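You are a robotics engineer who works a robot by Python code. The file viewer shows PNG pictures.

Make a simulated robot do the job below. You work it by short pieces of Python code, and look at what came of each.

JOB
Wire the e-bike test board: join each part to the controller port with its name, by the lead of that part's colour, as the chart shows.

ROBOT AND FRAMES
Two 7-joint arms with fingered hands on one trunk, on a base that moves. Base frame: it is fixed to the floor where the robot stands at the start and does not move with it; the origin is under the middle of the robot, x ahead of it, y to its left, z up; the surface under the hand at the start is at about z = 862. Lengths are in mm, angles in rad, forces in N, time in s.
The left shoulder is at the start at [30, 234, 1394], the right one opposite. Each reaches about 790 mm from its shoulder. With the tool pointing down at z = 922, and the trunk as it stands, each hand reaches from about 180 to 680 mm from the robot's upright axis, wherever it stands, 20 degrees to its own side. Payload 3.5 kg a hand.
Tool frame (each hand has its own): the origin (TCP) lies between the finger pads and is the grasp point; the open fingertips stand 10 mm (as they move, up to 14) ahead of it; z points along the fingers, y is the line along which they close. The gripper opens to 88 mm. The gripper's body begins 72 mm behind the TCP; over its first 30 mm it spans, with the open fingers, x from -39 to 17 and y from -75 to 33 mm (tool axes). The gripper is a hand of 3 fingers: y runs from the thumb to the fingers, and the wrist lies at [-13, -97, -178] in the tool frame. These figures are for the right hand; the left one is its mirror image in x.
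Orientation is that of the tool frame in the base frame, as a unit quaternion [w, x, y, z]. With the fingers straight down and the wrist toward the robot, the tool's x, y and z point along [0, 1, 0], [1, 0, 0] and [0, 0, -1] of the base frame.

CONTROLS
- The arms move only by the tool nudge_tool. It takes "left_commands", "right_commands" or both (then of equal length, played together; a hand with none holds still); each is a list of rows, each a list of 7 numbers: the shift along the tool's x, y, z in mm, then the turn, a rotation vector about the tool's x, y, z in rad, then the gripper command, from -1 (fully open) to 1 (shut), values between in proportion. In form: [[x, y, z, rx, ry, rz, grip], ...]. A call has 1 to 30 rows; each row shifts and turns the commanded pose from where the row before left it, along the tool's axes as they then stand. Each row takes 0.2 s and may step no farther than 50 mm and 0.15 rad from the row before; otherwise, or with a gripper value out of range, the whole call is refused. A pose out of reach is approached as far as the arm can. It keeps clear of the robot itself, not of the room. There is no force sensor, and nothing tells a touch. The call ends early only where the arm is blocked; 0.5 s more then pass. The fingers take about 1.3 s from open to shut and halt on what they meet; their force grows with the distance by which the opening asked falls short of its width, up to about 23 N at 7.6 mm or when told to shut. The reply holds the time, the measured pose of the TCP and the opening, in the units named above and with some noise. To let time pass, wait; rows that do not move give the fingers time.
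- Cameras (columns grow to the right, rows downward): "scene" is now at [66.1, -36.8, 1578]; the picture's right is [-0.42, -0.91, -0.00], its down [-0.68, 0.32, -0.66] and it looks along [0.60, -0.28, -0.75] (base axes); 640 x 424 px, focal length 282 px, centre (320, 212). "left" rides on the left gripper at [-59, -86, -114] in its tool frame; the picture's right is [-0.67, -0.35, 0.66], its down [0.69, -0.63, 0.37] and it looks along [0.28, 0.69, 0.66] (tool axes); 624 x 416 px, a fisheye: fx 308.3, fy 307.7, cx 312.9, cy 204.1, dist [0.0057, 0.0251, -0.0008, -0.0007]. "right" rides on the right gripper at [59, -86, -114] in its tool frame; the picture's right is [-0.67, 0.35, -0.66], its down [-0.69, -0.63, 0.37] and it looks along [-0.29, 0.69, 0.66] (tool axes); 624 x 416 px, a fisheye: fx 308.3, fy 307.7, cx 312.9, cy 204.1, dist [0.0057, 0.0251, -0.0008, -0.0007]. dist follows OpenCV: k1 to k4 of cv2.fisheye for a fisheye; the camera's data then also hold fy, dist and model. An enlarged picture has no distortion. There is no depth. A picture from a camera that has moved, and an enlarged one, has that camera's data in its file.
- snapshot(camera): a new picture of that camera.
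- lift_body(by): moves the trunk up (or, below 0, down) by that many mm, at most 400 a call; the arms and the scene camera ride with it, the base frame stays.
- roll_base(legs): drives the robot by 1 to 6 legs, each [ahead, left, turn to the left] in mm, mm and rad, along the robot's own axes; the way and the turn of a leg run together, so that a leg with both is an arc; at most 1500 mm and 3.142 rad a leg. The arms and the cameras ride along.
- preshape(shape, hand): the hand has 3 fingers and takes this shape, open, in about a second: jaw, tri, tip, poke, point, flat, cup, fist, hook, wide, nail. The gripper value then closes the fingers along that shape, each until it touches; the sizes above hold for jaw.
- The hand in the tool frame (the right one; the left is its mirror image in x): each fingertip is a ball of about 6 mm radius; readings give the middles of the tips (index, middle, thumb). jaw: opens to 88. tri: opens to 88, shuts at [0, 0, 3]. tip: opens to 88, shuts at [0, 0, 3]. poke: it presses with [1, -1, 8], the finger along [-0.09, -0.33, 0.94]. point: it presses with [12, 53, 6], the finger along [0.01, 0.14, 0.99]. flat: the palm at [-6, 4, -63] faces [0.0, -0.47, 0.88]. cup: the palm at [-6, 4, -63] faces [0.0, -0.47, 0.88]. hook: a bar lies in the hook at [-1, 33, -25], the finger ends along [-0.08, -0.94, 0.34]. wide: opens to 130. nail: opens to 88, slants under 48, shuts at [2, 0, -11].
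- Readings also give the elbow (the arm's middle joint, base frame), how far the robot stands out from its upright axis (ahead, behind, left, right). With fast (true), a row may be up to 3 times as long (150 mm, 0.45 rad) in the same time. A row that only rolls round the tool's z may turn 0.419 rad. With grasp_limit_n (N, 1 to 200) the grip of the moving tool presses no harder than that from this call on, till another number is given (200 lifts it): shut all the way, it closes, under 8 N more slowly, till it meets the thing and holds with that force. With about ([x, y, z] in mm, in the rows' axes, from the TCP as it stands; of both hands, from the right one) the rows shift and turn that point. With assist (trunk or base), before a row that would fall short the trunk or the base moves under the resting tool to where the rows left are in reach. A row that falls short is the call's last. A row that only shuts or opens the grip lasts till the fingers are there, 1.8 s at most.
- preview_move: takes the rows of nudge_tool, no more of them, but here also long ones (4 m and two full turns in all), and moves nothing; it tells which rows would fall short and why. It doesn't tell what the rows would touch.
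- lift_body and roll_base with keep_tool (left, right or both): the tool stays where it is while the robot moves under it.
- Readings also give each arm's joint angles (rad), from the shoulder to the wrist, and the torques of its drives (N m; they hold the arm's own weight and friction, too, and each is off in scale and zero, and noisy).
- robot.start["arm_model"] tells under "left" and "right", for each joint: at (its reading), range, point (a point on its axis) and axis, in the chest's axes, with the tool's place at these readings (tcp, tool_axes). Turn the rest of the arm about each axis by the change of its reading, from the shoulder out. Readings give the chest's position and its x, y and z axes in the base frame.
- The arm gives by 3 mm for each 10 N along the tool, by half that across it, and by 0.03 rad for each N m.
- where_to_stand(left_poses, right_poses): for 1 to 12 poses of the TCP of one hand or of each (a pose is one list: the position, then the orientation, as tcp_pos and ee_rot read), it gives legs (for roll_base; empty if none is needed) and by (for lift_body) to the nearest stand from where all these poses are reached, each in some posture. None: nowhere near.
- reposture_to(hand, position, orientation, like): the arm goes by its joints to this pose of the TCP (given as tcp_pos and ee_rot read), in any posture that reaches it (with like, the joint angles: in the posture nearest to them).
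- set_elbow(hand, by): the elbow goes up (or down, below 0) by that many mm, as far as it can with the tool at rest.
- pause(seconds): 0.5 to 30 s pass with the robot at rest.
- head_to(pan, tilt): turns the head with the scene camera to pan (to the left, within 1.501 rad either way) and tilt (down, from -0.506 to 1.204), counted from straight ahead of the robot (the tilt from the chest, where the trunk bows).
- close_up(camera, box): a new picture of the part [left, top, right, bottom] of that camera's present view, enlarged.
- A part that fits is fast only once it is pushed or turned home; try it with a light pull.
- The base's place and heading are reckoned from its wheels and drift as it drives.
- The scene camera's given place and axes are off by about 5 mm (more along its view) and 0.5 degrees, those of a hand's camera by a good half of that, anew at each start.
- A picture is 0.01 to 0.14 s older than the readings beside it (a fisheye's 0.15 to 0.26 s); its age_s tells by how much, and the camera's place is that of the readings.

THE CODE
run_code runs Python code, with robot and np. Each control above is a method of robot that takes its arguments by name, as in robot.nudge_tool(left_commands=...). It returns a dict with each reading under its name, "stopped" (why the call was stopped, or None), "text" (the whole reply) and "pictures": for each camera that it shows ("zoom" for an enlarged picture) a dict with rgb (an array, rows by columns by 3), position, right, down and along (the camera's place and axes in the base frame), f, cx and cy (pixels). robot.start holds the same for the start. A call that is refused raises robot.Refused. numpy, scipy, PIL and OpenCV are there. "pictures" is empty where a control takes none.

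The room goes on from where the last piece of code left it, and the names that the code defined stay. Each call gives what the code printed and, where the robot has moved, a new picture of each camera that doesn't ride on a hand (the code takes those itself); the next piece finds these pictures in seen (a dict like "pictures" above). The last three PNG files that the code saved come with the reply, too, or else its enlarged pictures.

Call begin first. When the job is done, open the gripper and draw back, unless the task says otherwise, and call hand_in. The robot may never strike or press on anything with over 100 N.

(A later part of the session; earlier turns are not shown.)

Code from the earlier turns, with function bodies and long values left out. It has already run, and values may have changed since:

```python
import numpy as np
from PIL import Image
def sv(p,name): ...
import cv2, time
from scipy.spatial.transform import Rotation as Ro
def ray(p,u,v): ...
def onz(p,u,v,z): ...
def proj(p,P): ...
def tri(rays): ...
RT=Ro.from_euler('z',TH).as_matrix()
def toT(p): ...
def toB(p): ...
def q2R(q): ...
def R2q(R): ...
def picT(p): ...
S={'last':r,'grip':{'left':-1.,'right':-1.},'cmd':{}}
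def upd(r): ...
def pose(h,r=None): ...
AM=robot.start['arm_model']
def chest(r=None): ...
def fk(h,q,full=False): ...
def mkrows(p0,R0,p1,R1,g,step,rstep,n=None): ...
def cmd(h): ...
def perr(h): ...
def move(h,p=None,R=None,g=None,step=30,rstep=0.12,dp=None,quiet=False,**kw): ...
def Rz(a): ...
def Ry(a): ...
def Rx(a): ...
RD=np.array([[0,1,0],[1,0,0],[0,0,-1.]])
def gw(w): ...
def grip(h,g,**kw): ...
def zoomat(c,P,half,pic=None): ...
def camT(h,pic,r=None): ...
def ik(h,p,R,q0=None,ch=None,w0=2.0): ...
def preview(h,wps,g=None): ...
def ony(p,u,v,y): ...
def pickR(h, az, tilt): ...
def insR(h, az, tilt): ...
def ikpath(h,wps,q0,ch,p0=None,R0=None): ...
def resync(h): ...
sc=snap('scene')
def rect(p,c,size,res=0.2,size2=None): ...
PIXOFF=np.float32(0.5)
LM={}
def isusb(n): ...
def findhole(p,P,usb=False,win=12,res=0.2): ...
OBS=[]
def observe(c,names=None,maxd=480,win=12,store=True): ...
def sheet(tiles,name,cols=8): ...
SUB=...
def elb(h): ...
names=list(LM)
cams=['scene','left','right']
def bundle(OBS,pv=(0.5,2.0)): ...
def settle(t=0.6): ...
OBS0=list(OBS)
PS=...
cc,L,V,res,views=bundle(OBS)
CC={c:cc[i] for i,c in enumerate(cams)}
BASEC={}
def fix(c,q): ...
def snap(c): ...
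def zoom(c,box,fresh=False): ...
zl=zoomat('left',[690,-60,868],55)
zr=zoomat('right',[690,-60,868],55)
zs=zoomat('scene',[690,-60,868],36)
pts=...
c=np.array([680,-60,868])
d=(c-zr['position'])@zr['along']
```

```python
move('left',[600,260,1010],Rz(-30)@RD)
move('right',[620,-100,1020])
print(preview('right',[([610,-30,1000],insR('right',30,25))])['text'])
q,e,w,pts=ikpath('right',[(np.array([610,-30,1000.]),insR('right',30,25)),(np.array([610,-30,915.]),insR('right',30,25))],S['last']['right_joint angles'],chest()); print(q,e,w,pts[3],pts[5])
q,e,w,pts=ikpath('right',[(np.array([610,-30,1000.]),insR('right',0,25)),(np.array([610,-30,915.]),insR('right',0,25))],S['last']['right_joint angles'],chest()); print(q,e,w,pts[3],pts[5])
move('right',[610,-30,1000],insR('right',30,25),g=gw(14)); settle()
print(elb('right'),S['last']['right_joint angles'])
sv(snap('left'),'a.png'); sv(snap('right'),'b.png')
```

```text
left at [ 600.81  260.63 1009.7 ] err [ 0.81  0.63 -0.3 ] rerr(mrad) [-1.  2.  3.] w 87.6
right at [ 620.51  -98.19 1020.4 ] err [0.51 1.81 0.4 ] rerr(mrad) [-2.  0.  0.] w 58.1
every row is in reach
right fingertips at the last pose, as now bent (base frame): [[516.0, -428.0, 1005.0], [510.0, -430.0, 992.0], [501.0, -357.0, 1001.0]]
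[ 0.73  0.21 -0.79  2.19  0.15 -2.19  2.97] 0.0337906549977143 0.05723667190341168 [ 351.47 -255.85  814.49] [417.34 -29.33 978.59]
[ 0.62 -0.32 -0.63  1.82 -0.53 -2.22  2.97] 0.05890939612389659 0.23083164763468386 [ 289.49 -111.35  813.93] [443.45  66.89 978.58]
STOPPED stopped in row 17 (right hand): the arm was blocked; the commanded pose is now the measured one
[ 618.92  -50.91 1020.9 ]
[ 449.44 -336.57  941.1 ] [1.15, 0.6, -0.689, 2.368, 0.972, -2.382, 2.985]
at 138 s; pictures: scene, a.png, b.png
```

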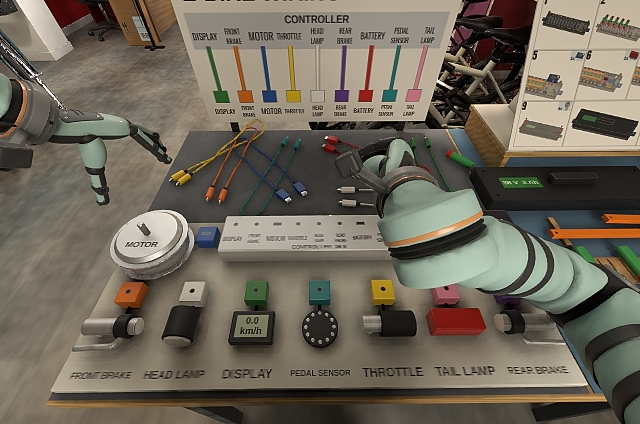

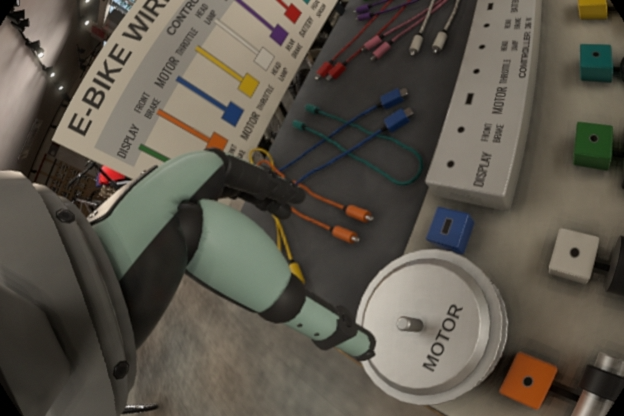

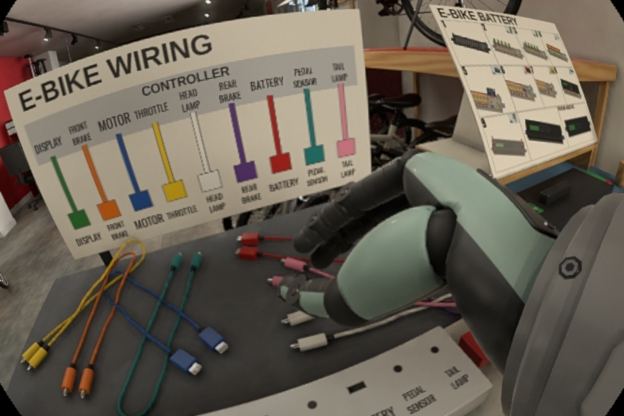

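```python
print(S['last']['right_joint torques'])
before=np.array(Image.open('/workdir/runs/start0/c.png')) if False else None
resync('right')
move('right',[620,-100,1040],Rz(50)@RD); settle(); print(elb('right'),S['last']['right_joint angles'])
import os,glob; print(sorted(os.listdir('.'))[-30:])
sc2=snap('scene'); 
d=np.abs(cv2.GaussianBlur(sc2['rgb'],(0,0),1).astype(int)-cv2.GaussianBlur(sc['rgb'],(0,0),1).astype(int)).max(2)
im=np.hstack([sc['rgb'][180:424,420:640],sc2['rgb'][180:424,420:640]]); Image.fromarray(cv2.resize(im,None,fx=2.5,fy=2.5,interpolation=cv2.INTER_CUBIC)).save('a.png')
```

```text
[8.65, 2.21, 3.12, 1.03, -0.44, -0.06, 0.02]
right at [ 618.94  -99.41 1039.5 ] err [-1.06  0.59 -0.5 ] rerr(mrad) [ 3. -5.  8.] w 13.9
[ 452.61 -402.56 1064.2 ] [1.436, 0.939, -0.552, 1.887, 2.009, -1.836, 0.869]
['.link', '.mark', '.new', '.shown', 'a.png', 'b.png', 'c.png', 'now.json', 'pics', 'printed.txt']
at 142 s; pictures: scene, a.png
```

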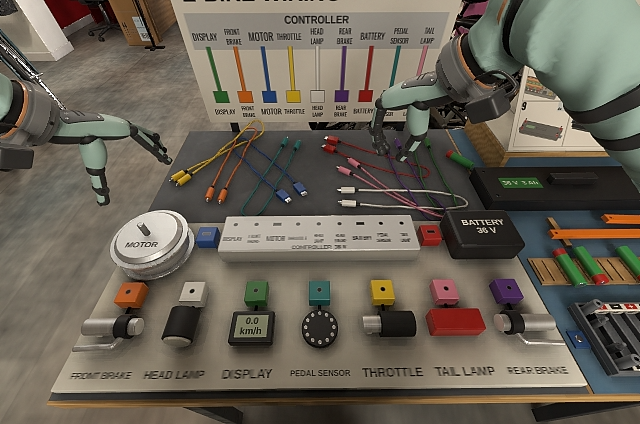

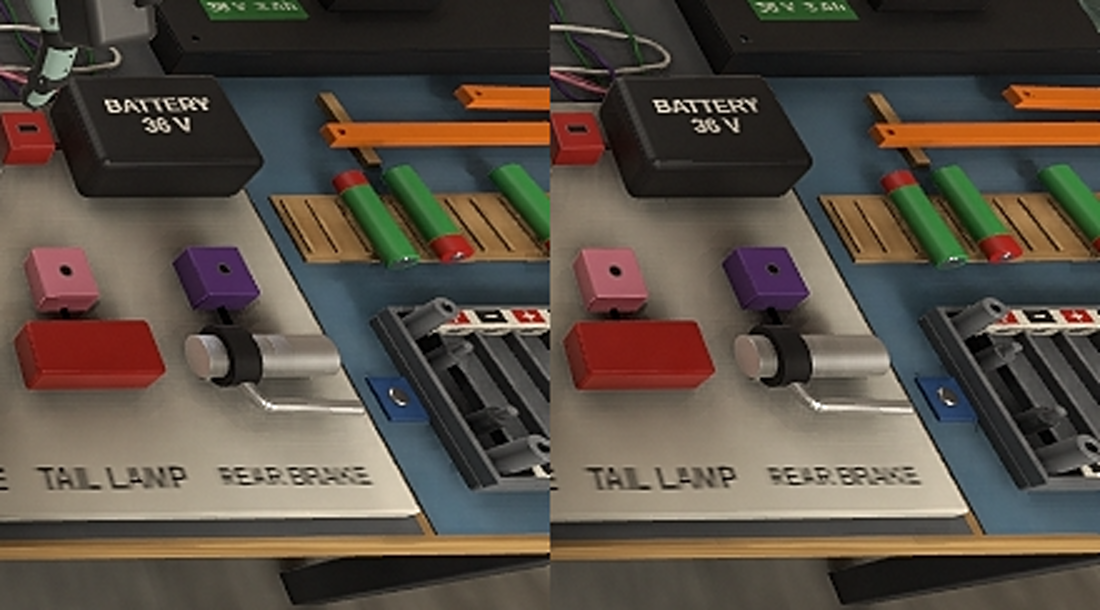

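```python
from scipy.interpolate import interp1d
def chest_at(level,bx,by=0.):
    lv=[-290,-220,-150,-70,0]
    x=interp1d(lv,[42,13.2,-7,-21,-26.5],'quadratic',fill_value='extrapolate')(level); zc=interp1d(lv,[1077.7,1151.2,1222.8,1302,1371.8],fill_value='extrapolate')(level)
    pt=interp1d(lv,[.231,.138,.068,.015,0],'quadratic',fill_value='extrapolate')(level)
    return np.array([bx+x,by,zc]),Ry(np.degrees(max(pt,0)))
def rot(a,th):
    K=np.array([[0,-a[2],a[1]],[a[2],0,-a[0]],[-a[1],a[0],0]]); return np.eye(3)+np.sin(th)*K+(1-np.cos(th))*K@K
ARM={}
for h in ('left','right'):
    m=AM[h]; ax=np.array(m['axis']); ax/=np.linalg.norm(ax,axis=1)[:,None]; Rt=np.array(m['tool_axes']).T; U,_,Vt=np.linalg.svd(Rt); Rt=U@Vt
    ARM[h]=dict(ax=ax,pt=np.array(m['point']),at=np.array(m['at']),rg=np.array(m['range']),Rt=Rt,w=Rt.T@(np.array(m['point'][5])-np.array(m['tcp'])))
print(ARM['right']['w'])
def fk4(h,q4):
    A=ARM[h]; R=np.eye(3); t=np.zeros(3); pts=[];axs=[]
    for i in range(4):
        pts.append(R@A['pt'][i]+t); axs.append(R@A['ax'][i]); Ri=rot(A['ax'][i],q4[i]-A['at'][i]); t=R@(A['pt'][i]-Ri@A['pt'][i])+t; R=R@Ri
    return R@A['pt'][5]+t,R,np.array(pts),np.array(axs)
def sub1(w,u,v):
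    u=u-w*(w@u); v=v-w*(w@v); return np.arctan2(w@np.cross(u,v),u@v)
def wrap(a): return (a+np.pi)%(2*np.pi)-np.pi
def wrist(h,Rrem):
    A=ARM[h]; w1,w2,w3=A['ax'][4:]; u=w3; v=Rrem@w3; c=w1@w2
    al=(c*(w2@u)-w1@v)/(c*c-1); be=(c*(w1@v)-w2@u)/(c*c-1); cr=np.cross(w1,w2)
    g2=(1-al*al-be*be-2*al*be*c)/(cr@cr)
    if g2<0: return []
    out=[]
    for g in (np.sqrt(g2),-np.sqrt(g2)):
        zz=al*w1+be*w2+g*cr; t2=sub1(w2,u,zz); t1=sub1(w1,zz,v)
        R3=(rot(w1,t1)@rot(w2,t2)).T@Rrem; e=np.cross(w3,w2); t3=sub1(w3,e,R3@e)
        out.append(wrap(A['at'][4:]+[t1,t2,t3]))
    return out
def solutions(h,p,R,ch,n=25):
    A=ARM[h]; cp,cR=ch; W=cR.T@(np.array(p,float)+R@A['w']-cp); Rc=cR.T@R; out=[]
    q=np.array([1.2,0.8,0,1.5])
    for q3 in np.linspace(-2.4,0.9,n):
        q[2]=q3
        for it in range(25):
            P,R4,pts,axs=fk4(h,q); e=W-P; ne=np.linalg.norm(e)
            if ne<0.3: break
            J=np.cross(axs,P-pts)[[0,1,3]].T; dq=np.linalg.solve(J.T@J+50*np.eye(3),J.T@(e*min(1,120/ne)))
            q[[0,1,3]]+=dq; q[3]=np.clip(q[3],0.15,2.7); q[1]=np.clip(q[1],-0.6,2.8); q[0]=np.clip(q[0],-1.4,3.2)
        if ne>0.5: q=np.array([1.2,0.8,q3,1.5]); continue
        for w in wrist(h,R4.T@Rc@A['Rt'].T):
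            qq=np.r_[q,w]; mg=np.min(np.r_[qq-A['rg'][:,0],A['rg'][:,1]-qq])
            if mg>0: out.append((qq,mg,cR@pts[3]+cp))
    return out
def summ(h,p,R,ch,mg=0.12):
    s=[x for x in solutions(h,p,R,ch) if x[1]>mg]; o=''
    for sg in (-1,1):
        t=[x[2][2] for x in s if np.sign(x[0][5])==sg]
        o+=('%s[%4d..%4d]'%('-+'[sg>0],min(t),max(t)) if t else '-+'[sg>0]+'[    --    ]')
    return o
for bx in (96,0):
  for lv in (0,-100,-200):
    ch=chest_at(lv,bx); print('bx',bx,'level',lv)
    for az in (0,30,60,90):
        print('  az',az,[summ('right',[610,y,915],insR('right',az,25),ch) for y in (146,0,-141)])
```

```text
[ -12.62  -96.8  -177.84]
bx 96 level 0
  az 0 ['-[    --    ]+[    --    ]', '-[    --    ]+[    --    ]', '-[1097..1228]+[1097..1184]']
  az 30 ['-[    --    ]+[    --    ]', '-[1111..1222]+[1099..1189]', '-[1076..1244]+[1075..1244]']
  az 60 ['-[1161..1177]+[1161..1177]', '-[1086..1237]+[1086..1237]', '-[1077..1250]+[1079..1250]']
  az 90 ['-[    --    ]+[    --    ]', '-[1112..1224]+[1112..1224]', '-[1112..1229]+[1112..1229]']
bx 96 level -100
  az 0 ['-[    --    ]+[    --    ]', '-[1032..1203]+[1032..1203]', '-[ 995..1236]+[ 983..1155]']
  az 30 ['-[1080..1136]+[1080..1121]', '-[ 985..1235]+[ 985..1171]', '-[ 971..1238]+[ 971..1238]']
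  az 60 ['-[1007..1221]+[1007..1169]', '-[ 977..1238]+[ 986..1238]', '-[ 973..1243]+[ 973..1243]']
  az 90 ['-[1017..1215]+[1017..1215]', '-[ 991..1235]+[ 999..1235]', '-[ 991..1239]+[ 991..1239]']
bx 96 level -200
  az 0 ['-[    --    ]+[    --    ]', '-[ 919..1228]+[ 919..1228]', '-[ 878..1242]+[ 878..1242]']
  az 30 ['-[ 976..1206]+[ 938..1206]', '-[ 880..1248]+[ 880..1130]', '-[ 867..1230]+[ 867..1207]']
  az 60 ['-[ 899..1239]+[ 899..1102]', '-[ 873..1238]+[ 876..1238]', '-[ 868..1226]+[1022..1226]']
  az 90 ['-[ 904..1227]+[1115..1227]', '-[ 884..1230]+[ 887..1230]', '-[ 884..1226]+[ 930..1226]']
bx 0 level 0
  az 0 ['-[    --    ]+[    --    ]', '-[    --    ]+[    --    ]', '-[    --    ]+[    --    ]']
  az 30 ['-[    --    ]+[    --    ]', '-[    --    ]+[    --    ]', '-[1125..1220]+[1116..1201]']
  az 60 ['-[    --    ]+[    --    ]', '-[    --    ]+[    --    ]', '-[1131..1211]+[1131..1211]']
  az 90 ['-[    --    ]+[    --    ]', '-[    --    ]+[    --    ]', '-[    --    ]+[    --    ]']
bx 0 level -100
  az 0 ['-[    --    ]+[    --    ]', '-[    --    ]+[    --    ]', '-[1044..1209]+[1026..1209]']
  az 30 ['-[    --    ]+[    --    ]', '-[1024..1209]+[1024..1139]', '-[ 994..1233]+[ 994..1190]']
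  az 60 ['-[1082..1164]+[1082..1132]', '-[1012..1220]+[1028..1220]', '-[ 999..1232]+[ 999..1232]']
  az 90 ['-[    --    ]+[    --    ]', '-[1056..1187]+[1056..1187]', '-[1057..1188]+[1057..1188]']
bx 0 level -200
  az 0 ['-[    --    ]+[    --    ]', '-[ 974..1178]+[ 974..1178]', '-[ 911..1221]+[ 911..1221]']
  az 30 ['-[1031..1155]+[1005..1155]', '-[ 910..1224]+[ 910..1086]', '-[ 887..1231]+[ 887..1150]']
  az 60 ['-[ 943..1200]+[ 943..1039]', '-[ 900..1225]+[1051..1209]', '-[ 890..1225]+[1086..1225]']
  az 90 ['-[ 961..1181]+[ 961..1181]', '-[ 927..1205]+[ 934..1205]', '-[ 927..1203]+[ 930..1203]']
at 142 s; pictures: none, as the robot has not moved
```

```python
def show(h,p,R,ch,zs=(1080,1160,1230)):
    s=solutions(h,p,R,ch,n=34); o=[]
    for sg in (-1,1):
        t=[x for x in s if np.sign(x[0][5])==sg]
        oo=[]
        for zt in zs:
            if not t: break
            x=min(t,key=lambda x:abs(x[2][2]-zt))
            if abs(x[2][2]-zt)<40: oo.append('%d:(%.1f %.1f %.1f)'%(x[2][2],*x[0][4:]))
        o.append(' '.join(oo))
    return '  |  '.join(o)
ch=chest_at(-150,110)
for y in (146,0,-141):
  for az in (0,30,60,90):
    print('ins',y,az,show('right',[610,y,915],insR('right',az,25),ch))
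ch=chest_at(-250,110)
for az in (-150,-120,-90,-60,-30,0,30,60,90):
    print('pick',az,show('right',[720,-50,860],pickR('right',az,25),ch))
```

```text
ins 146 0   |  
ins 146 30 1082:(0.6 -2.0 -2.4) 1157:(1.1 -1.9 -2.1) 1201:(1.4 -1.6 -2.0)  |  1082:(2.4 2.0 -0.6) 1120:(2.7 2.0 -0.4) 1201:(-2.7 1.6 0.2)
ins 146 60 1084:(0.2 -1.4 -2.8) 1168:(0.4 -1.4 -2.4) 1234:(0.7 -1.3 -1.9)  |  1084:(2.5 1.4 -0.4) 1168:(2.7 1.4 -0.0)
ins 146 90 1071:(-0.2 -0.5 2.9) 1157:(-0.4 -0.7 -2.5) 1227:(-0.3 -0.9 -1.9)  |  1088:(2.6 0.5 -0.3) 1157:(2.4 0.7 0.3) 1227:(2.4 0.9 0.8)
ins 0 0 1085:(1.4 -2.8 -1.6) 1164:(1.7 -2.4 -1.6) 1222:(1.9 -1.8 -1.7)  |  1085:(2.1 2.8 -0.9) 1145:(2.8 2.5 -0.4) 1222:(-2.4 1.8 0.3)
ins 0 30 1076:(0.6 -2.1 -2.3) 1166:(0.9 -2.1 -1.9) 1227:(1.1 -1.9 -1.7)  |  1076:(2.3 2.1 -0.6) 1166:(2.7 2.1 -0.2)
ins 0 60 1080:(-0.0 -1.2 -2.9) 1154:(0.1 -1.4 -2.5) 1223:(0.3 -1.5 -2.0)  |  1080:(2.4 1.2 -0.4) 1154:(2.4 1.4 -0.1) 1223:(2.5 1.5 0.2)
ins 0 90 1082:(-0.3 -0.2 2.9) 1158:(-0.8 -0.5 -2.5) 1225:(-0.7 -0.9 -2.0)  |  1082:(2.7 0.2 -0.4) 1158:(2.1 0.5 0.4) 1225:(2.0 0.9 0.7)
ins -141 0 1070:(1.2 -2.8 -1.7) 1151:(1.5 -2.6 -1.4) 1225:(1.6 -2.1 -1.4)  |  1070:(1.9 2.8 -1.0) 1151:(2.5 2.6 -0.4) 1240:(-2.8 2.0 0.5)
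ins -141 30 1086:(0.3 -1.8 -2.5) 1152:(0.5 -1.9 -2.1) 1232:(0.8 -1.9 -1.6)  |  1086:(2.2 1.8 -0.5) 1152:(2.4 1.9 -0.3) 1232:(2.7 1.9 0.3)
ins -141 60 1101:(-0.3 -0.9 -3.0) 1165:(-0.3 -1.1 -2.6) 1235:(-0.2 -1.4 -2.0)  |  1073:(2.5 0.8 -0.5) 1165:(2.3 1.1 0.0) 1235:(2.2 1.4 0.4)
ins -141 90 1073:(2.3 -0.2 0.1) 1159:(-1.8 -0.4 -1.7) 1229:(-1.2 -0.8 -1.7)  |  1087:(-0.6 0.2 2.8) 1159:(1.2 0.4 1.2) 1229:(1.5 0.8 1.0)
pick -150   |  
pick -120 1080:(1.6 -2.1 2.1) 1160:(2.3 -1.5 1.9)  |  1101:(-2.8 2.0 -2.4) 1160:(-1.7 1.5 -2.1)
pick -90 1081:(1.3 -1.9 1.7) 1163:(1.5 -1.5 1.8) 1219:(1.8 -1.0 1.7)  |  1115:(-2.8 1.7 -2.4) 1163:(-2.5 1.5 -2.2) 1219:(-1.9 1.0 -2.0)
pick -60 1084:(1.1 -1.4 1.2) 1157:(1.2 -1.2 1.4) 1231:(1.2 -0.8 1.6)  |  1103:(-2.8 1.4 -2.7) 1157:(-2.6 1.2 -2.4) 1231:(-2.3 0.8 -2.0)
pick -30 1073:(1.1 -1.0 0.4) 1158:(1.1 -0.7 0.7) 1230:(0.7 -0.3 1.3)  |  1054:(-2.6 1.0 3.0) 1158:(-2.4 0.7 -2.8) 1230:(-2.6 0.3 -2.0)
pick 0 1079:(1.8 -0.8 -0.7) 1166:(2.3 -0.3 -1.0) 1224:(-2.3 -0.3 -2.4)  |  1079:(-1.7 0.8 2.1) 1166:(-1.0 0.3 1.9) 1224:(0.7 0.3 0.6)
pick 30 1078:(2.5 -1.2 -1.5) 1174:(-2.8 -0.9 -2.1)  |  1078:(-1.3 1.2 1.0) 1156:(-0.4 0.9 0.7)
pick 60   |  
pick 90   |
at 142 s; pictures: none, as the robot has not moved
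```

```python
def qnow(h): return np.array(S['last'][h+'_joint angles'],float)
def fkT(h,q,ch=None):
    cp,cR=ch or chest(); P,R,pts,axs=fk(h,q,True); U,_,Vt=np.linalg.svd(cR@R)
    return cR@P+cp,U@Vt,(cR@pts.T).T+cp
def lowpts(h,q,ch=None):
    P,R,pts=fkT(h,q,ch); sx=1 if h=='right' else -1
    cam=P+R@[59*sx,-86,-114]
    return dict(tcp=P,elbow=pts[3],wrist=pts[5],cam=cam)
def margin(h,q): rg=ARM[h]['rg']; return float(np.min(np.r_[q-rg[:,0],rg[:,1]-q]))
def best(h,p,R,ch=None,q0=None,ez=1170,wq=0.25,n=34,mn=0.1,allsol=False):
    ch=ch or chest(); q0=qnow(h) if q0 is None else q0; out=[]
    for q,mg,el in solutions(h,p,R,ch,n):
        if mg<mn or el[2]<1030 or q[3]<0.35: continue
        c=wq*np.abs(q-q0)[4:].sum()+((el[2]-ez)/90)**2+2*max(0,0.45-mg)/0.35+1.5*max(0,0.5-abs(q[5]))/0.5
        out.append((c,q,el))
    out.sort(key=lambda x:x[0])
    return out if allsol else (out[0][1] if out else None)
def solve3(h,q,p,ch):
    cp,cR=ch; pt=cR.T@(p-cp); q=q.copy()
    for it in range(40):
        P,R,pts,axs=fk(h,q,True); e=pt-P; ne=np.linalg.norm(e)
        if ne<0.2: break
        J=np.cross(axs,P-pts)[[0,1,3]].T; q[[0,1,3]]+=np.linalg.solve(J.T@J+200*np.eye(3),J.T@(e*min(1,80/ne))); q[3]=np.clip(q[3],0.25,2.46)
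    return q,ne
def plan(h,q0,q1,ch=None,lift=0,dq=0.45,dl=90):
    ch=ch or chest(); p0=fkT(h,q0,ch)[0]; p1=fkT(h,q1,ch)[0]
    n=int(max(1,np.ceil(np.abs(q1-q0).max()/dq),np.ceil(np.linalg.norm(p1-p0)/dl),2*(lift>0))); out=[]
    for i in range(1,n+1):
        s=i/n; q=q0+(q1-q0)*s
        if i<n: q,ne=solve3(h,q,p0+(p1-p0)*s+[0,0,lift*np.sin(np.pi*s)],ch)
        out.append(q)
    return out
def describe(h,path,ch=None):
    for q in path:
        L_=lowpts(h,q,ch); R=fkT(h,q,ch)[1]
        print(' ',q.round(2),'tcp',L_['tcp'].round(),'elb',L_['elbow'].round(),'wr',L_['wrist'].round(),'cam',L_['cam'].round(),'z',R[:,2].round(1))
def safe(h,q,ch=None,zw=955,zc=935):
    L_=lowpts(h,q,ch); bad=[]
    if L_['elbow'][2]<1010: bad.append('elbow')
    if L_['wrist'][2]<zw or L_['wrist'][0]>890: bad.append('wrist')
    if L_['cam'][2]<zc or L_['cam'][0]>920: bad.append('cam')
    if margin(h,q)<0.04: bad.append('limit')
    return bad
def repost(h,p,R,q):
    r=upd(robot.reposture_to(hand=h,position=[float(x) for x in toB(p)],orientation=R2q(RT@R),like=[float(x) for x in q]))
    if r['stopped']: print('STOPPED',r['stopped']); resync(h); return False
    S['cmd'][h]=(np.array(p,float),R); return True
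def go(h,p,R,q1=None,lift=0,dry=False,quiet=False,**kw):
    p=np.array(p,float); q0=qnow(h); q1=best(h,p,R,**kw) if q1 is None else q1
    if q1 is None: print('no posture'); return False
    path=plan(h,q0,q1,lift=lift); bad=[safe(h,q) for q in path]
    if dry or any(bad): describe(h,path); print(bad); return False
    for i,q in enumerate(path):
        P,Rq,_=fkT(h,q)
        if i==len(path)-1: P,Rq=p,R
        if not repost(h,P,Rq,q): return False
        dv=np.abs(qnow(h)-q).max()
        if dv>0.35: print('posture differs',qnow(h),q); return False
    if not quiet: print(h,'at',pose(h)[0],'elbow',elb(h).round(),'q',qnow(h))
    return True
_move=move
def move(h,p=None,R=None,dp=None,force=False,**kw):
    p0,R0=cmd(h); p1=p0+np.array(dp,float) if dp is not None else (p0 if p is None else np.array(p,float)); R1=R0 if R is None else R
    rv=Ro.from_matrix(R0.T@R1).as_rotvec(); n=int(max(1,np.linalg.norm(rv)/.15,np.linalg.norm(p1-p0)/40)); q=qnow(h)
    if not force and (np.linalg.norm(p1-p0)>8 or np.linalg.norm(rv)>0.05):
        for i in range(1,n+1):
            q,e,pts=ik(h,p0+(p1-p0)*i/n,R0@Ro.from_rotvec(rv*i/n).as_matrix(),q)
            bad=safe(h,q,zw=945,zc=905)
            if bad or e>3: raise RuntimeError(f'guard {h} {bad} e={e:.1f} q={q} {lowpts(h,q)}')
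    return _move(h,p1,R1,**kw)
def lift(by,keep='both'):
    r=upd(robot.lift_body(by=by,**({'keep_tool':keep} if keep else {}))); 
    if not keep: S['cmd']={}
    print('lift',r['stopped'],r['trunk travel left (down, up)'],'reach' in r['text']); return r
lift(100)
go('right',[610,-30,1020],insR('right',60,25),dry=True)
```

```text
lift None [-260.0, 195.0] False
  [ 1.16  0.81 -0.74  1.93  1.54 -1.63  0.23] tcp [ 617.  -89. 1039.] elb [ 412. -385. 1115.] wr [ 529. -142. 1214.] cam [ 495. -132. 1125.] z [ 0.4 -0.2 -0.9]
  [ 1.21  0.83 -0.89  2.05  1.38 -1.59 -0.18] tcp [ 616.  -81. 1036.] elb [ 416. -385. 1127.] wr [ 496. -118. 1196.] cam [ 494. -148. 1104.] z [ 0.7 -0.3 -0.6]
  [ 1.25  0.86 -1.04  2.13  1.21 -1.55 -0.59] tcp [ 615.  -72. 1034.] elb [ 417. -387. 1137.] wr [ 470. -107. 1171.] cam [ 506. -160. 1099.] z [ 0.9 -0.1 -0.3]
  [ 1.3   0.88 -1.19  2.19  1.04 -1.51 -1.  ] tcp [ 614.  -64. 1031.] elb [ 417. -390. 1148.] wr [ 452. -105. 1146.] cam [ 520. -160. 1107.] z [ 1.   0.1 -0.1]
  [ 1.35  0.91 -1.34  2.22  0.87 -1.48 -1.41] tcp [ 613.  -55. 1028.] elb [ 418. -392. 1161.] wr [ 441. -108. 1123.] cam [ 530. -147. 1121.] z [ 0.9  0.4 -0. ]
  [ 1.42  0.93 -1.5   2.22  0.7  -1.44 -1.82] tcp [ 612.  -47. 1026.] elb [ 420. -392. 1178.] wr [ 438. -114. 1105.] cam [ 530. -120. 1134.] z [ 0.7  0.7 -0. ]
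  [ 1.51  0.94 -1.65  2.21  0.54 -1.4  -2.23] tcp [ 611.  -38. 1023.] elb [ 423. -387. 1198.] wr [ 439. -121. 1092.] cam [ 517.  -86. 1136.] z [ 0.6  0.8 -0.2]
  [ 1.62  0.93 -1.8   2.19  0.37 -1.36 -2.64] tcp [ 610.  -30. 1020.] elb [ 428. -377. 1222.] wr [ 443. -126. 1084.] cam [ 496.  -55. 1122.] z [ 0.5  0.8 -0.4]
[[], [], [], [], [], [], [], []]
at 144 s; pictures: scene
```

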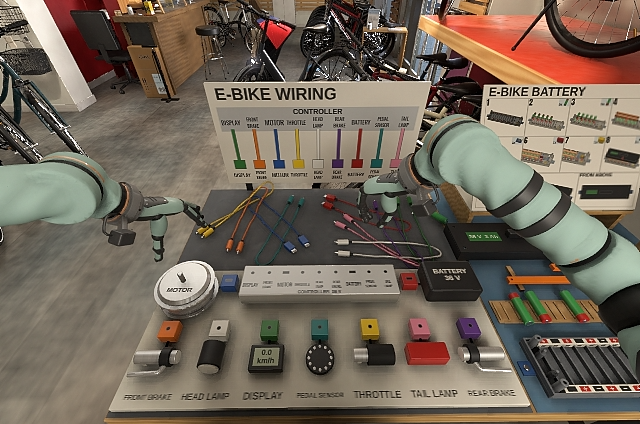

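```python
def turnlen(h,q0,q1):
    Rs=[fk(h,q0+(q1-q0)*s)[1] for s in np.linspace(0,1,6)]
    return sum(np.arccos(np.clip((np.trace(a.T@b)-1)/2,-1,1)) for a,b in zip(Rs,Rs[1:]))
def best(h,p,R,ch=None,q0=None,ez=1170,wq=0.8,n=34,mn=0.1,allsol=False,br=None):
    ch=ch or chest(); q0=qnow(h) if q0 is None else q0; out=[]
    for q,mg,el in solutions(h,p,R,ch,n):
        if mg<mn or el[2]<1030 or q[3]<0.35: continue
        if br and np.sign(q[5])!=br: continue
        c=wq*turnlen(h,q0,q)+0.05*np.abs(q-q0).sum()+((el[2]-ez)/110)**2+1.5*max(0,0.4-mg)/0.3+1.5*max(0,0.5-abs(q[5]))/0.5
        out.append((c,q,el))
    out.sort(key=lambda x:x[0])
    return out if allsol else (out[0][1] if out else None)
q1=best('right',[610,-30,1020],insR('right',60,25)); print(q1,turnlen('right',qnow('right'),q1))
go('right',[610,-30,1020],insR('right',60,25),dry=True)
```

```text
[ 1.45  0.95 -1.6   2.19  2.75  1.36 -0.44] 2.566613616921665
  [ 1.1   0.93 -0.73  1.75  1.86 -1.23  0.48] tcp [ 617.  -88. 1039.] elb [ 391. -418. 1121.] wr [ 580. -214. 1193.] cam [ 527. -145. 1151.] z [-0.1  0.3 -1. ]
  [ 1.08  1.04 -0.87  1.76  2.01 -0.8   0.33] tcp [ 616.  -78. 1036.] elb [ 374. -441. 1129.] wr [ 578. -241. 1152.] cam [ 530. -158. 1137.] z [-0.1  0.5 -0.8]
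  [ 1.05  1.1  -1.02  1.81  2.16 -0.37  0.17] tcp [ 615.  -69. 1033.] elb [ 359. -455. 1130.] wr [ 559. -250. 1104.] cam [ 524. -161. 1117.] z [-0.1  0.8 -0.6]
  [ 1.04  1.12 -1.16  1.91  2.31  0.06  0.02] tcp [ 613.  -59. 1029.] elb [ 354. -460. 1128.] wr [ 527. -239. 1066.] cam [ 512. -150. 1103.] z [-0.   0.9 -0.4]
  [ 1.1   1.11 -1.31  2.03  2.45  0.5  -0.13] tcp [ 612.  -49. 1026.] elb [ 362. -453. 1132.] wr [ 491. -210. 1051.] cam [ 502. -128. 1100.] z [ 0.2  0.9 -0.3]
  [ 1.23  1.05 -1.45  2.14  2.6   0.93 -0.29] tcp [ 611.  -40. 1023.] elb [ 385. -434. 1149.] wr [ 462. -172. 1060.] cam [ 496.  -96. 1109.] z [ 0.3  0.9 -0.3]
  [ 1.45  0.95 -1.6   2.19  2.75  1.36 -0.44] tcp [ 610.  -30. 1020.] elb [ 418. -394. 1183.] wr [ 443. -126. 1084.] cam [ 496.  -55. 1122.] z [ 0.5  0.8 -0.4]
[[], [], [], [], [], [], []]
at 144 s; pictures: none, as the robot has not moved
```

```python
ok=go('right',[610,-30,985],insR('right',75,25),br=1)
settle(); print(perr('right'))
sv(zoomat('scene',[590,-110,1000],80),'a.png'); sv(snap('left'),'b.png')
```

```text
right at [609.55 -30.17 985.5 ] elbow [ 424. -378. 1244.] q [ 1.72  0.93 -2.05  2.07  2.52  0.96  0.13]
(array([-0.09,  0.6 ,  0.1 ]), array([ 0., -0.,  0.]))
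at 152 s; pictures: scene, a.png, b.png
```

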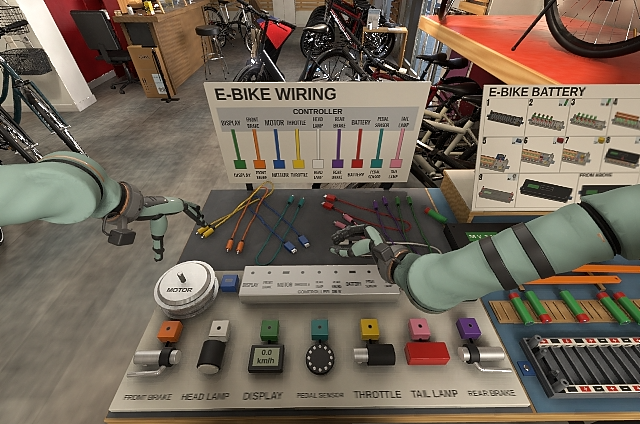

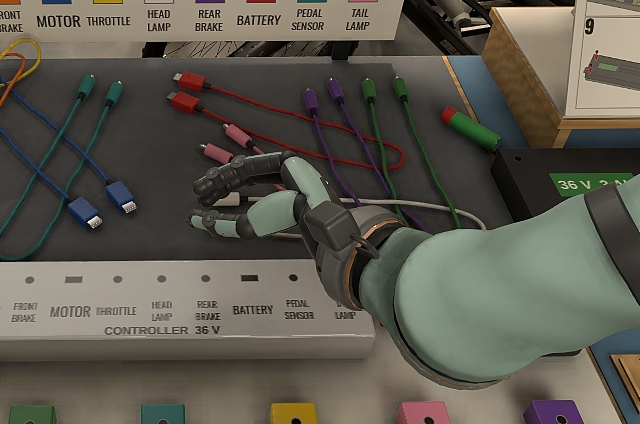

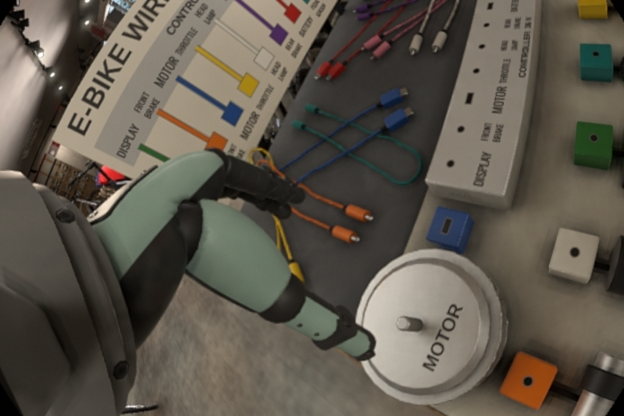

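```python
sc=snap('scene'); P=np.array([600,40,1010.]); yv=P+[0,-60,0]-sc['position']; yv[1]=0; yv/=np.linalg.norm(yv); zv=np.array([0,1,0.]); Rv=np.stack([np.cross(yv,zv),yv,zv],1)
ok=go('right',P,Rv); settle()
zs=zoomat('scene',P+[-30,-80,30],90)
def rectplane(p,O,ax,ay,ra,rb,res=0.4,grid=20):
    A,B=np.meshgrid(np.arange(ra[0],ra[1],res*np.sign(ra[1]-ra[0])),np.arange(rb[0],rb[1],res*np.sign(rb[1]-rb[0])))
    uv=proj(p,O+A.reshape(-1,1)*ax+B.reshape(-1,1)*ay).astype(np.float32)-PIXOFF
    im=cv2.remap(p['rgb'],uv[:,0].reshape(A.shape),uv[:,1].reshape(A.shape),cv2.INTER_CUBIC).copy()
    if grid:
        for v in range(-2000,2000,grid):
            j=(v-ra[0])/res*np.sign(ra[1]-ra[0]); i=(v-rb[0])/res*np.sign(rb[1]-rb[0])
            if 0<=j<im.shape[1]: im[::3,int(j)]=(255,255,0); cv2.putText(im,str(v),(int(j)+2,11),0,0.38,(255,255,0),1)
            if 0<=i<im.shape[0]: im[int(i),::3]=(255,255,0); cv2.putText(im,str(v),(1,int(i)-2),0,0.38,(255,255,0),1)
    return im
p,R=pose('right')
Image.fromarray(rectplane(zs,p,R[:,2],R[:,0],(30,-200),(90,-90),0.3)).save('a.png')
```

```text
right at [ 600.15   39.71 1009.1 ] elbow [ 433. -361. 1236.] q [ 1.7   0.87 -1.9   1.89  2.49  0.29  1.32]
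at 158 s; pictures: scene, a.png
```

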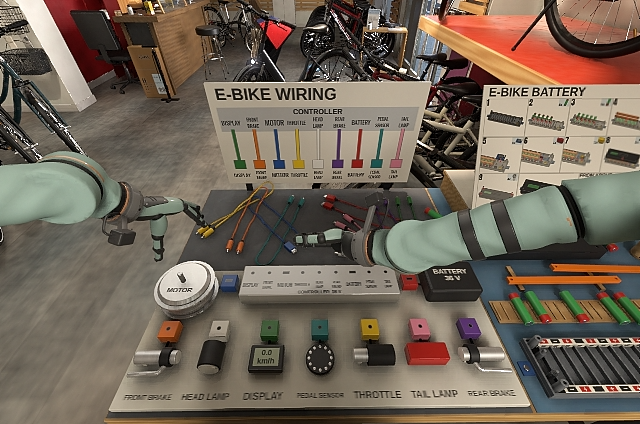

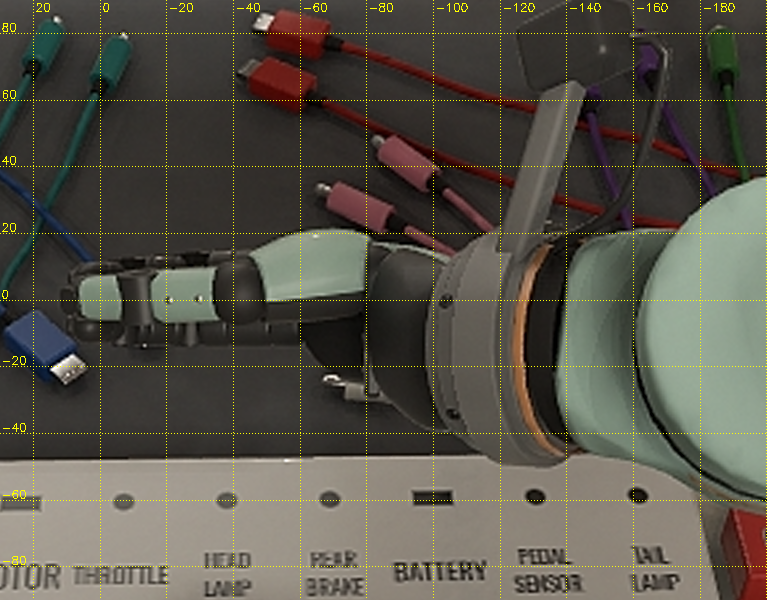

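```python
go('right',[560,-300,1040],Rz(40)@RD,br=-1)
lift(-100); settle()
def topview(name='a.png',xr=(960,620),yr=(380,-380),zz=858,res=0.7,grid=50,cam='scene',tiles=2):
    pic=snap(cam); parts=[]; ys=np.linspace(yr[0],yr[1],tiles+1); H,W=pic['rgb'].shape[:2]
    for y0,y1 in zip(ys,ys[1:]):
        uv=proj(pic,[[x,y,zz] for x in xr for y in (y0,y1)]); lo=np.maximum(uv.min(0),0); hi=np.minimum(uv.max(0),[W,H])
        z=zoom(cam,[lo[0],lo[1],hi[0],hi[1]])
        parts.append(rectplane(z,np.array([0,0,zz]),np.array([0,1.,0]),np.array([1.,0,0]),(y0,y1),xr,res,grid))
    im=np.hstack(parts); Image.fromarray(im).save(name); return im
topview(tiles=3);
```

```text
right at [ 558.96 -299.72 1039.6 ] elbow [ 250. -522. 1179.] q [ 0.68  1.48 -0.4   2.    1.96 -1.25  0.31]
lift None [-160.0, 295.0] False
at 166 s; pictures: scene, a.png
```

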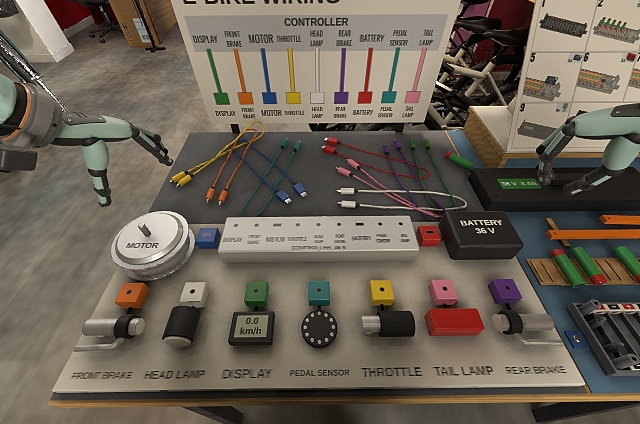

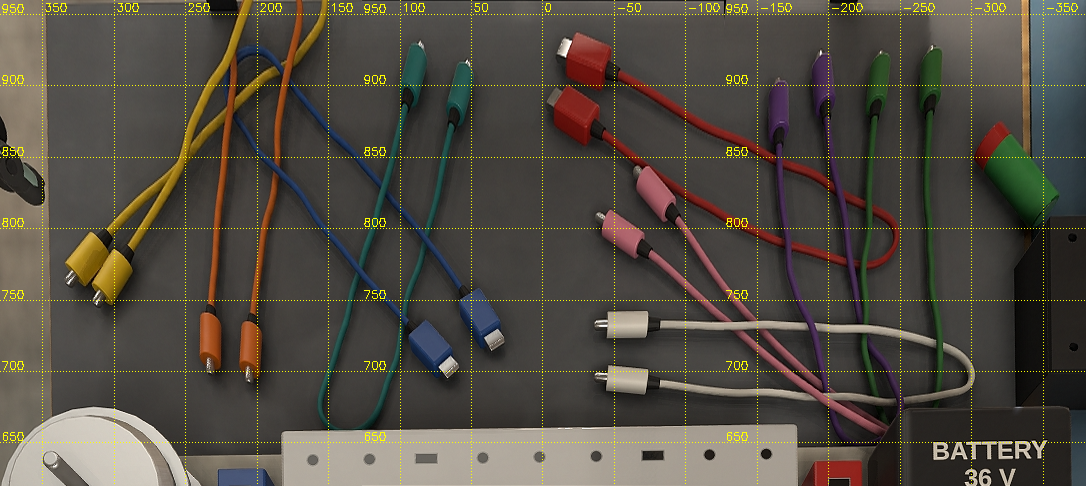

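```python
ZM=851.0
def avec(az): return np.array([np.cos(np.radians(az)),np.sin(np.radians(az)),0])
def pickpose(h,front,az,tilt=22,back=19,dz=0):
    R=pickR(h,az,tilt); t=np.radians(tilt); p=np.array([front[0],front[1],0.])-avec(az)*back
    p[2]=ZM+6.5+5*np.sin(t)+3*np.cos(t)+dz; return p,R
def meas(h,n=3):
    ps=[];rv=[]; R0=cmd(h)[1]
    for i in range(n):
        settle(0.5); p,R=pose(h); ps.append(p); rv.append(Ro.from_matrix(R@R0.T).as_rotvec())
    return np.mean(ps,0),Ro.from_rotvec(np.mean(rv,0)).as_matrix()@R0
pp,pR=pickpose('left',(733.3,-44.6),89)
print(pp, show('left',pp,pR,chest()))
print(show('left',LM['c_white']+[0,0,19],insR('left',-75,22),chest()))
grip('left',gw(30))
go('left',pp+[0,0,90],pR,br=-1,lift=20); settle()
sv(snap('left'),'a.png')
```

```text
[732.97 -63.6  862.15] 1078:(1.5 -1.7 1.6) 1148:(2.3 -1.2 1.5)  |  1078:(-2.7 1.7 -2.6) 1148:(-1.5 1.2 -2.3)
1071:(0.1 -1.1 -2.9) 1162:(0.0 -1.2 -2.4) 1217:(0.0 -1.3 -2.0)  |  1071:(2.7 1.1 -0.3) 1162:(2.5 1.2 0.1) 1217:(2.5 1.3 0.4)
left width 29.1 tips [[-5.5, 20.6, 2.8], [8.6, 21.2, 3.5], [0.4, -22.3, 3.1]] 
left at [733.49 -64.64 952.5 ] elbow [ 474.  122. 1168.] q [ 2.14  0.17 -1.75  0.89  1.87 -1.65  1.56]
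at 174 s; pictures: scene, a.png
```

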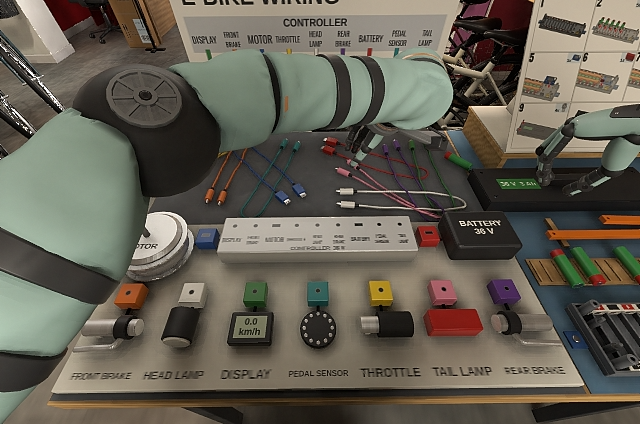

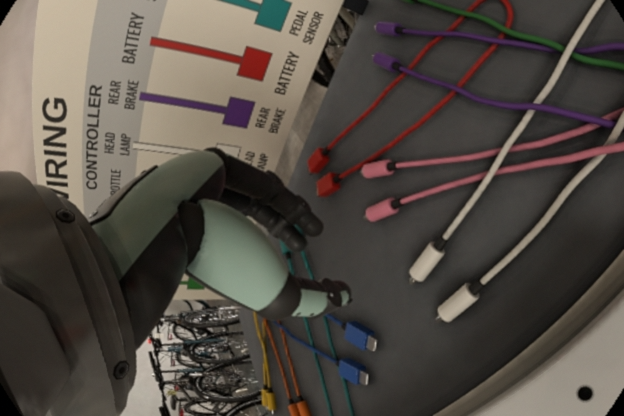

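```python
def tips(h):
    p,R=pose(h); return p+np.array(S['last'][h+'_fingertips'])@R.T
def mark(p,P,col=(0,255,255),r=3,im=None):
    im=p['rgb'].copy() if im is None else im
    for u,v in proj(p,P)-0.5: cv2.circle(im,(int(round(u*4)),int(round(v*4))),r*4,col,1,cv2.LINE_AA,2)
    return im
def two(ims,name='a.png',H=424):
    Image.fromarray(np.hstack([cv2.resize(i,(int(i.shape[1]*H/i.shape[0]),H),interpolation=cv2.INTER_AREA) for i in ims])).save(name)
move('left',pp+[0,0,14],step=20); p,R=meas('left'); print(p-pp,tips('left'),elb('left'))
z1=zoomat('left',pp,55); z2=zoomat('scene',pp,36)
two([mark(z,np.r_[tips('left'),[[733.3,-44.6,858],[732.9,-72.8,858]]]) for z in (z1,z2)],H=500)
```

```text
left at [733.34 -63.95 876.8 ] err [ 0.37 -0.35  0.65] rerr(mrad) [ 1.  4. -5.] w 29.1
[ 0.26 -0.43 14.65] [[753.64 -68.52 872.07]
 [754.55 -55.2  876.7 ]
 [710.88 -62.   874.16]] [ 479.03  115.31 1125.2 ]
at 177 s; pictures: scene, a.png
```

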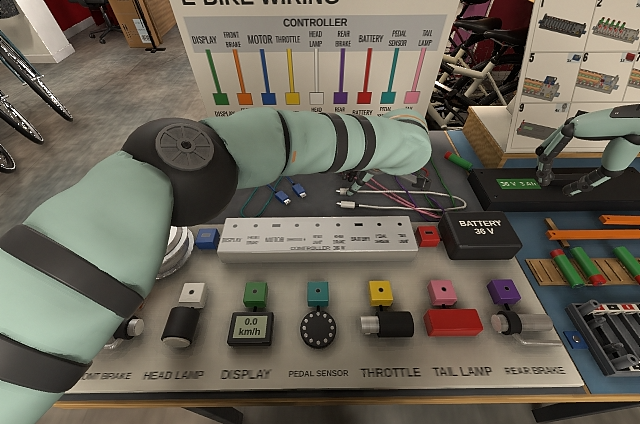

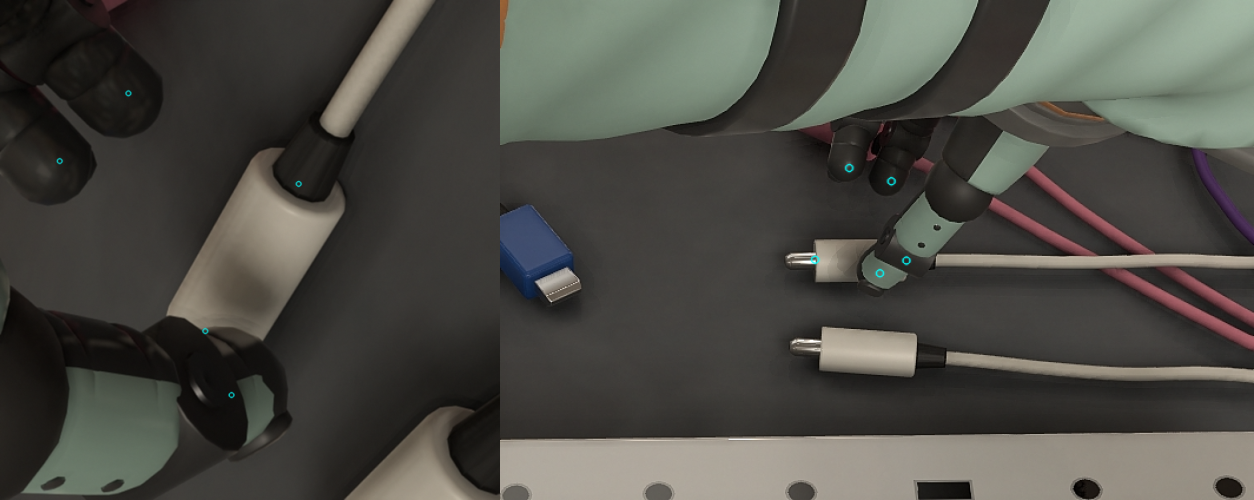

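```python
move('left',pp+[0,0,-0.3],step=7); p,R=meas('left',2); print(p-pp,tips('left'))
grip('left',1.0); settle(); print(perr('left'),tips('left'))
z0=zoomat('left',pp,55)
move('left',dp=[0,0,30],step=8); settle(); print(S['last']['left_fingertips'])
z1=zoomat('left',pose('left')[0],55); z2=zoomat('scene',pose('left')[0],36)
two([z0['rgb'],z1['rgb'],z2['rgb']],H=400)
```

```text
left at [734.14 -63.23 861.  ] err [ 1.17  0.37 -0.85] rerr(mrad) [ 1.  3. -2.] w 29.1
[ 1.07  0.22 -1.05] [[754.83 -67.35 855.79]
 [755.42 -54.68 861.23]
 [711.76 -61.46 858.62]]
left width 4.1 tips [[-6.9, 9.1, 3.7], [9.2, 8.0, 2.6], [0.8, -7.9, 2.1]] 
(array([ 0.75, -0.22,  1.25]), array([ 0.,  0., -0.])) [[742.71 -69.   857.08]
 [741.9  -54.47 864.14]
 [725.85 -62.13 861.46]]
left at [731.8  -63.24 892.9 ] err [-1.17  0.36  1.05] rerr(mrad) [ 1.  4. -5.] w 0.0
[[-4.5, -1.3, 1.8], [8.6, 1.4, 2.9], [1.4, 3.7, -0.3]]
at 183 s; pictures: scene, a.png
```

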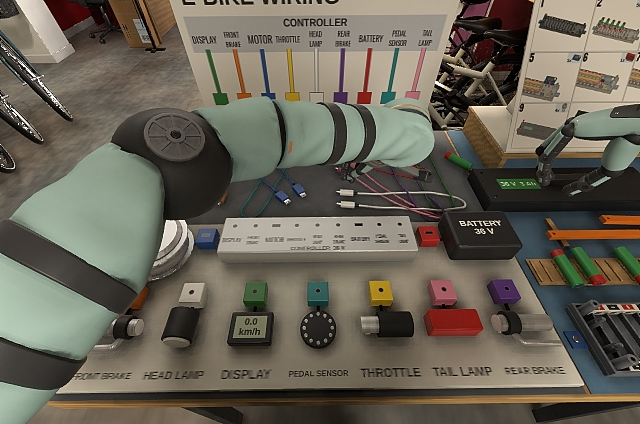

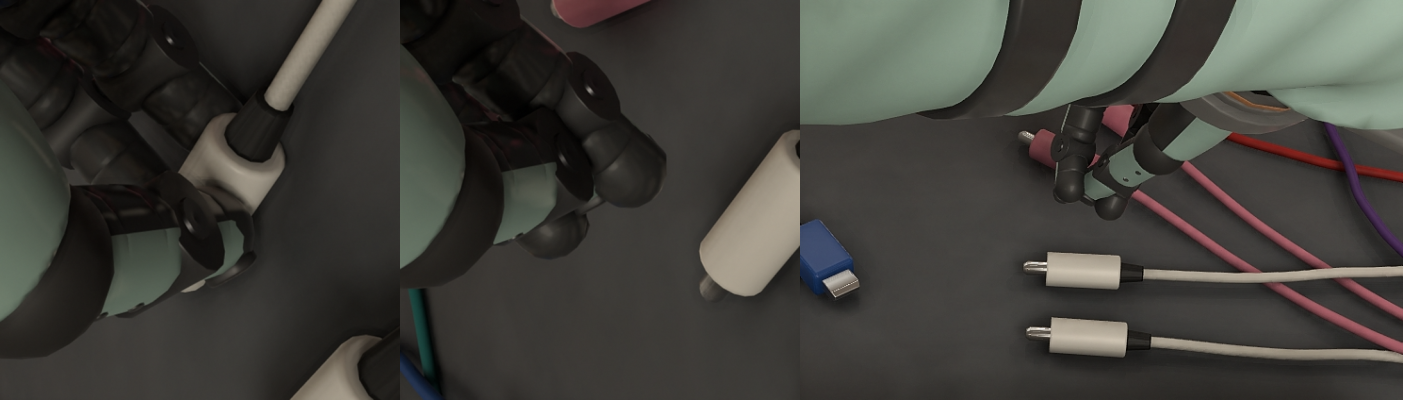

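```python
tp=np.array([[742.71,-69.,857.08],[741.9,-54.47,864.14],[725.85,-62.13,861.46]])
im=mark(z0,np.r_[tp,[[733.3,-44.6,858],[732.9,-72.8,858],[732.7,-81.5,858]]])
for t in tp:
    d=(t-z0['position'])@z0['along']; u,v=proj(z0,t)[0]; cv2.circle(im,(int(u),int(v)),int(6*z0['f']/d),(255,0,0),1)
Image.fromarray(im).save('a.png')
grip('left',gw(30)); settle()
z1=zoomat('left',[733,-90,858],70); z2=zoomat('scene',[733,-90,858],36); sv(z1,'b.png'); sv(z2,'c.png')
```

```text
left width 27.3 tips [[-5.6, 20.7, 2.9], [8.5, 21.1, 3.2], [0.1, -21.4, 2.5]]
at 185 s; pictures: scene, a.png, b.png, c.png
```

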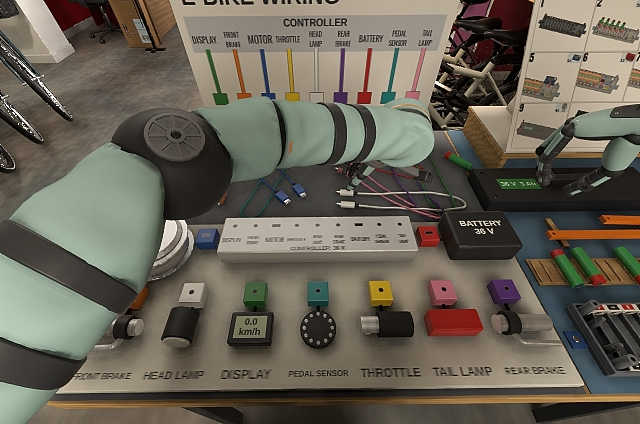

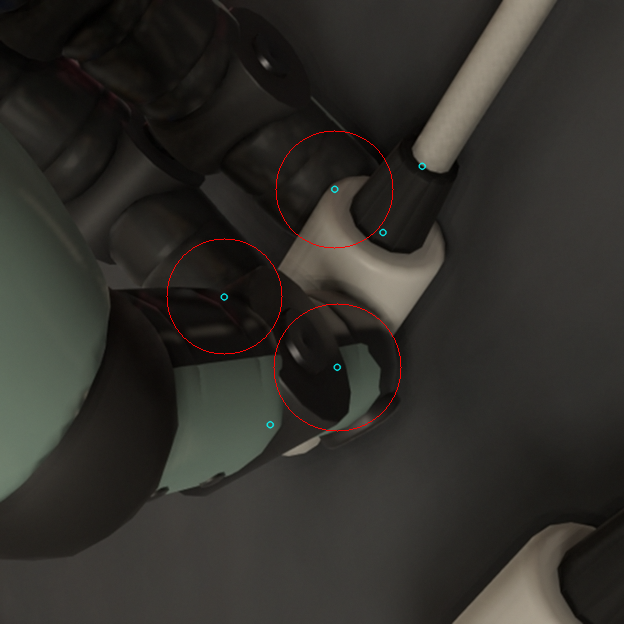

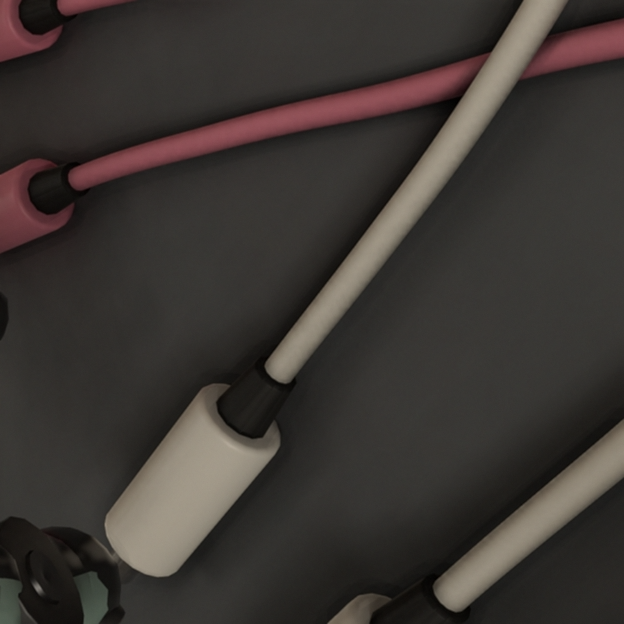

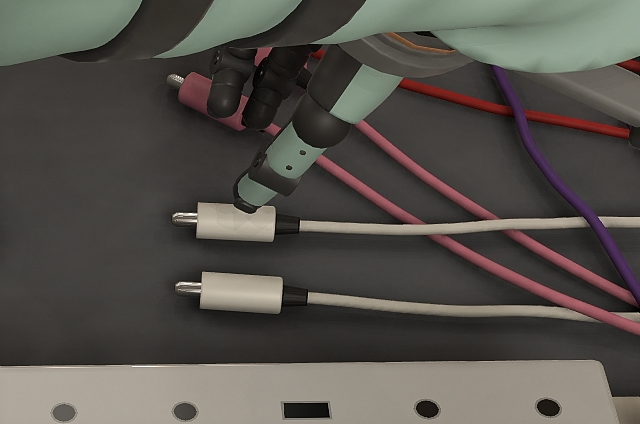

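```python
move('left',pp+[0,0,3],step=10)
for dz in (0,-2,-4,-5.5):
    move('left',pp+[0,0,dz],quiet=True); p,R=meas('left',3); print(dz,p-cmd('left')[0],tips('left')[:,2],S['last']['left_fingertips'])
    if (p-cmd('left')[0])[2]>1.2: break
```

```text
left at [733.5  -62.93 866.2 ] err [0.53 0.66 1.05] rerr(mrad) [ 1.  4. -5.] w 27.6
0 [ 0.02 -0.27  0.78] [858.03 863.04 860.7 ] [[-5.6, 20.7, 2.9], [8.5, 21.1, 3.2], [0.1, -21.4, 2.5]]
-2 [0.38 0.4  1.88] [857.34 862.34 859.27] [[-5.6, 20.7, 2.9], [8.5, 21.1, 3.2], [0.2, -22.4, 3.1]]
at 190 s; pictures: scene
```

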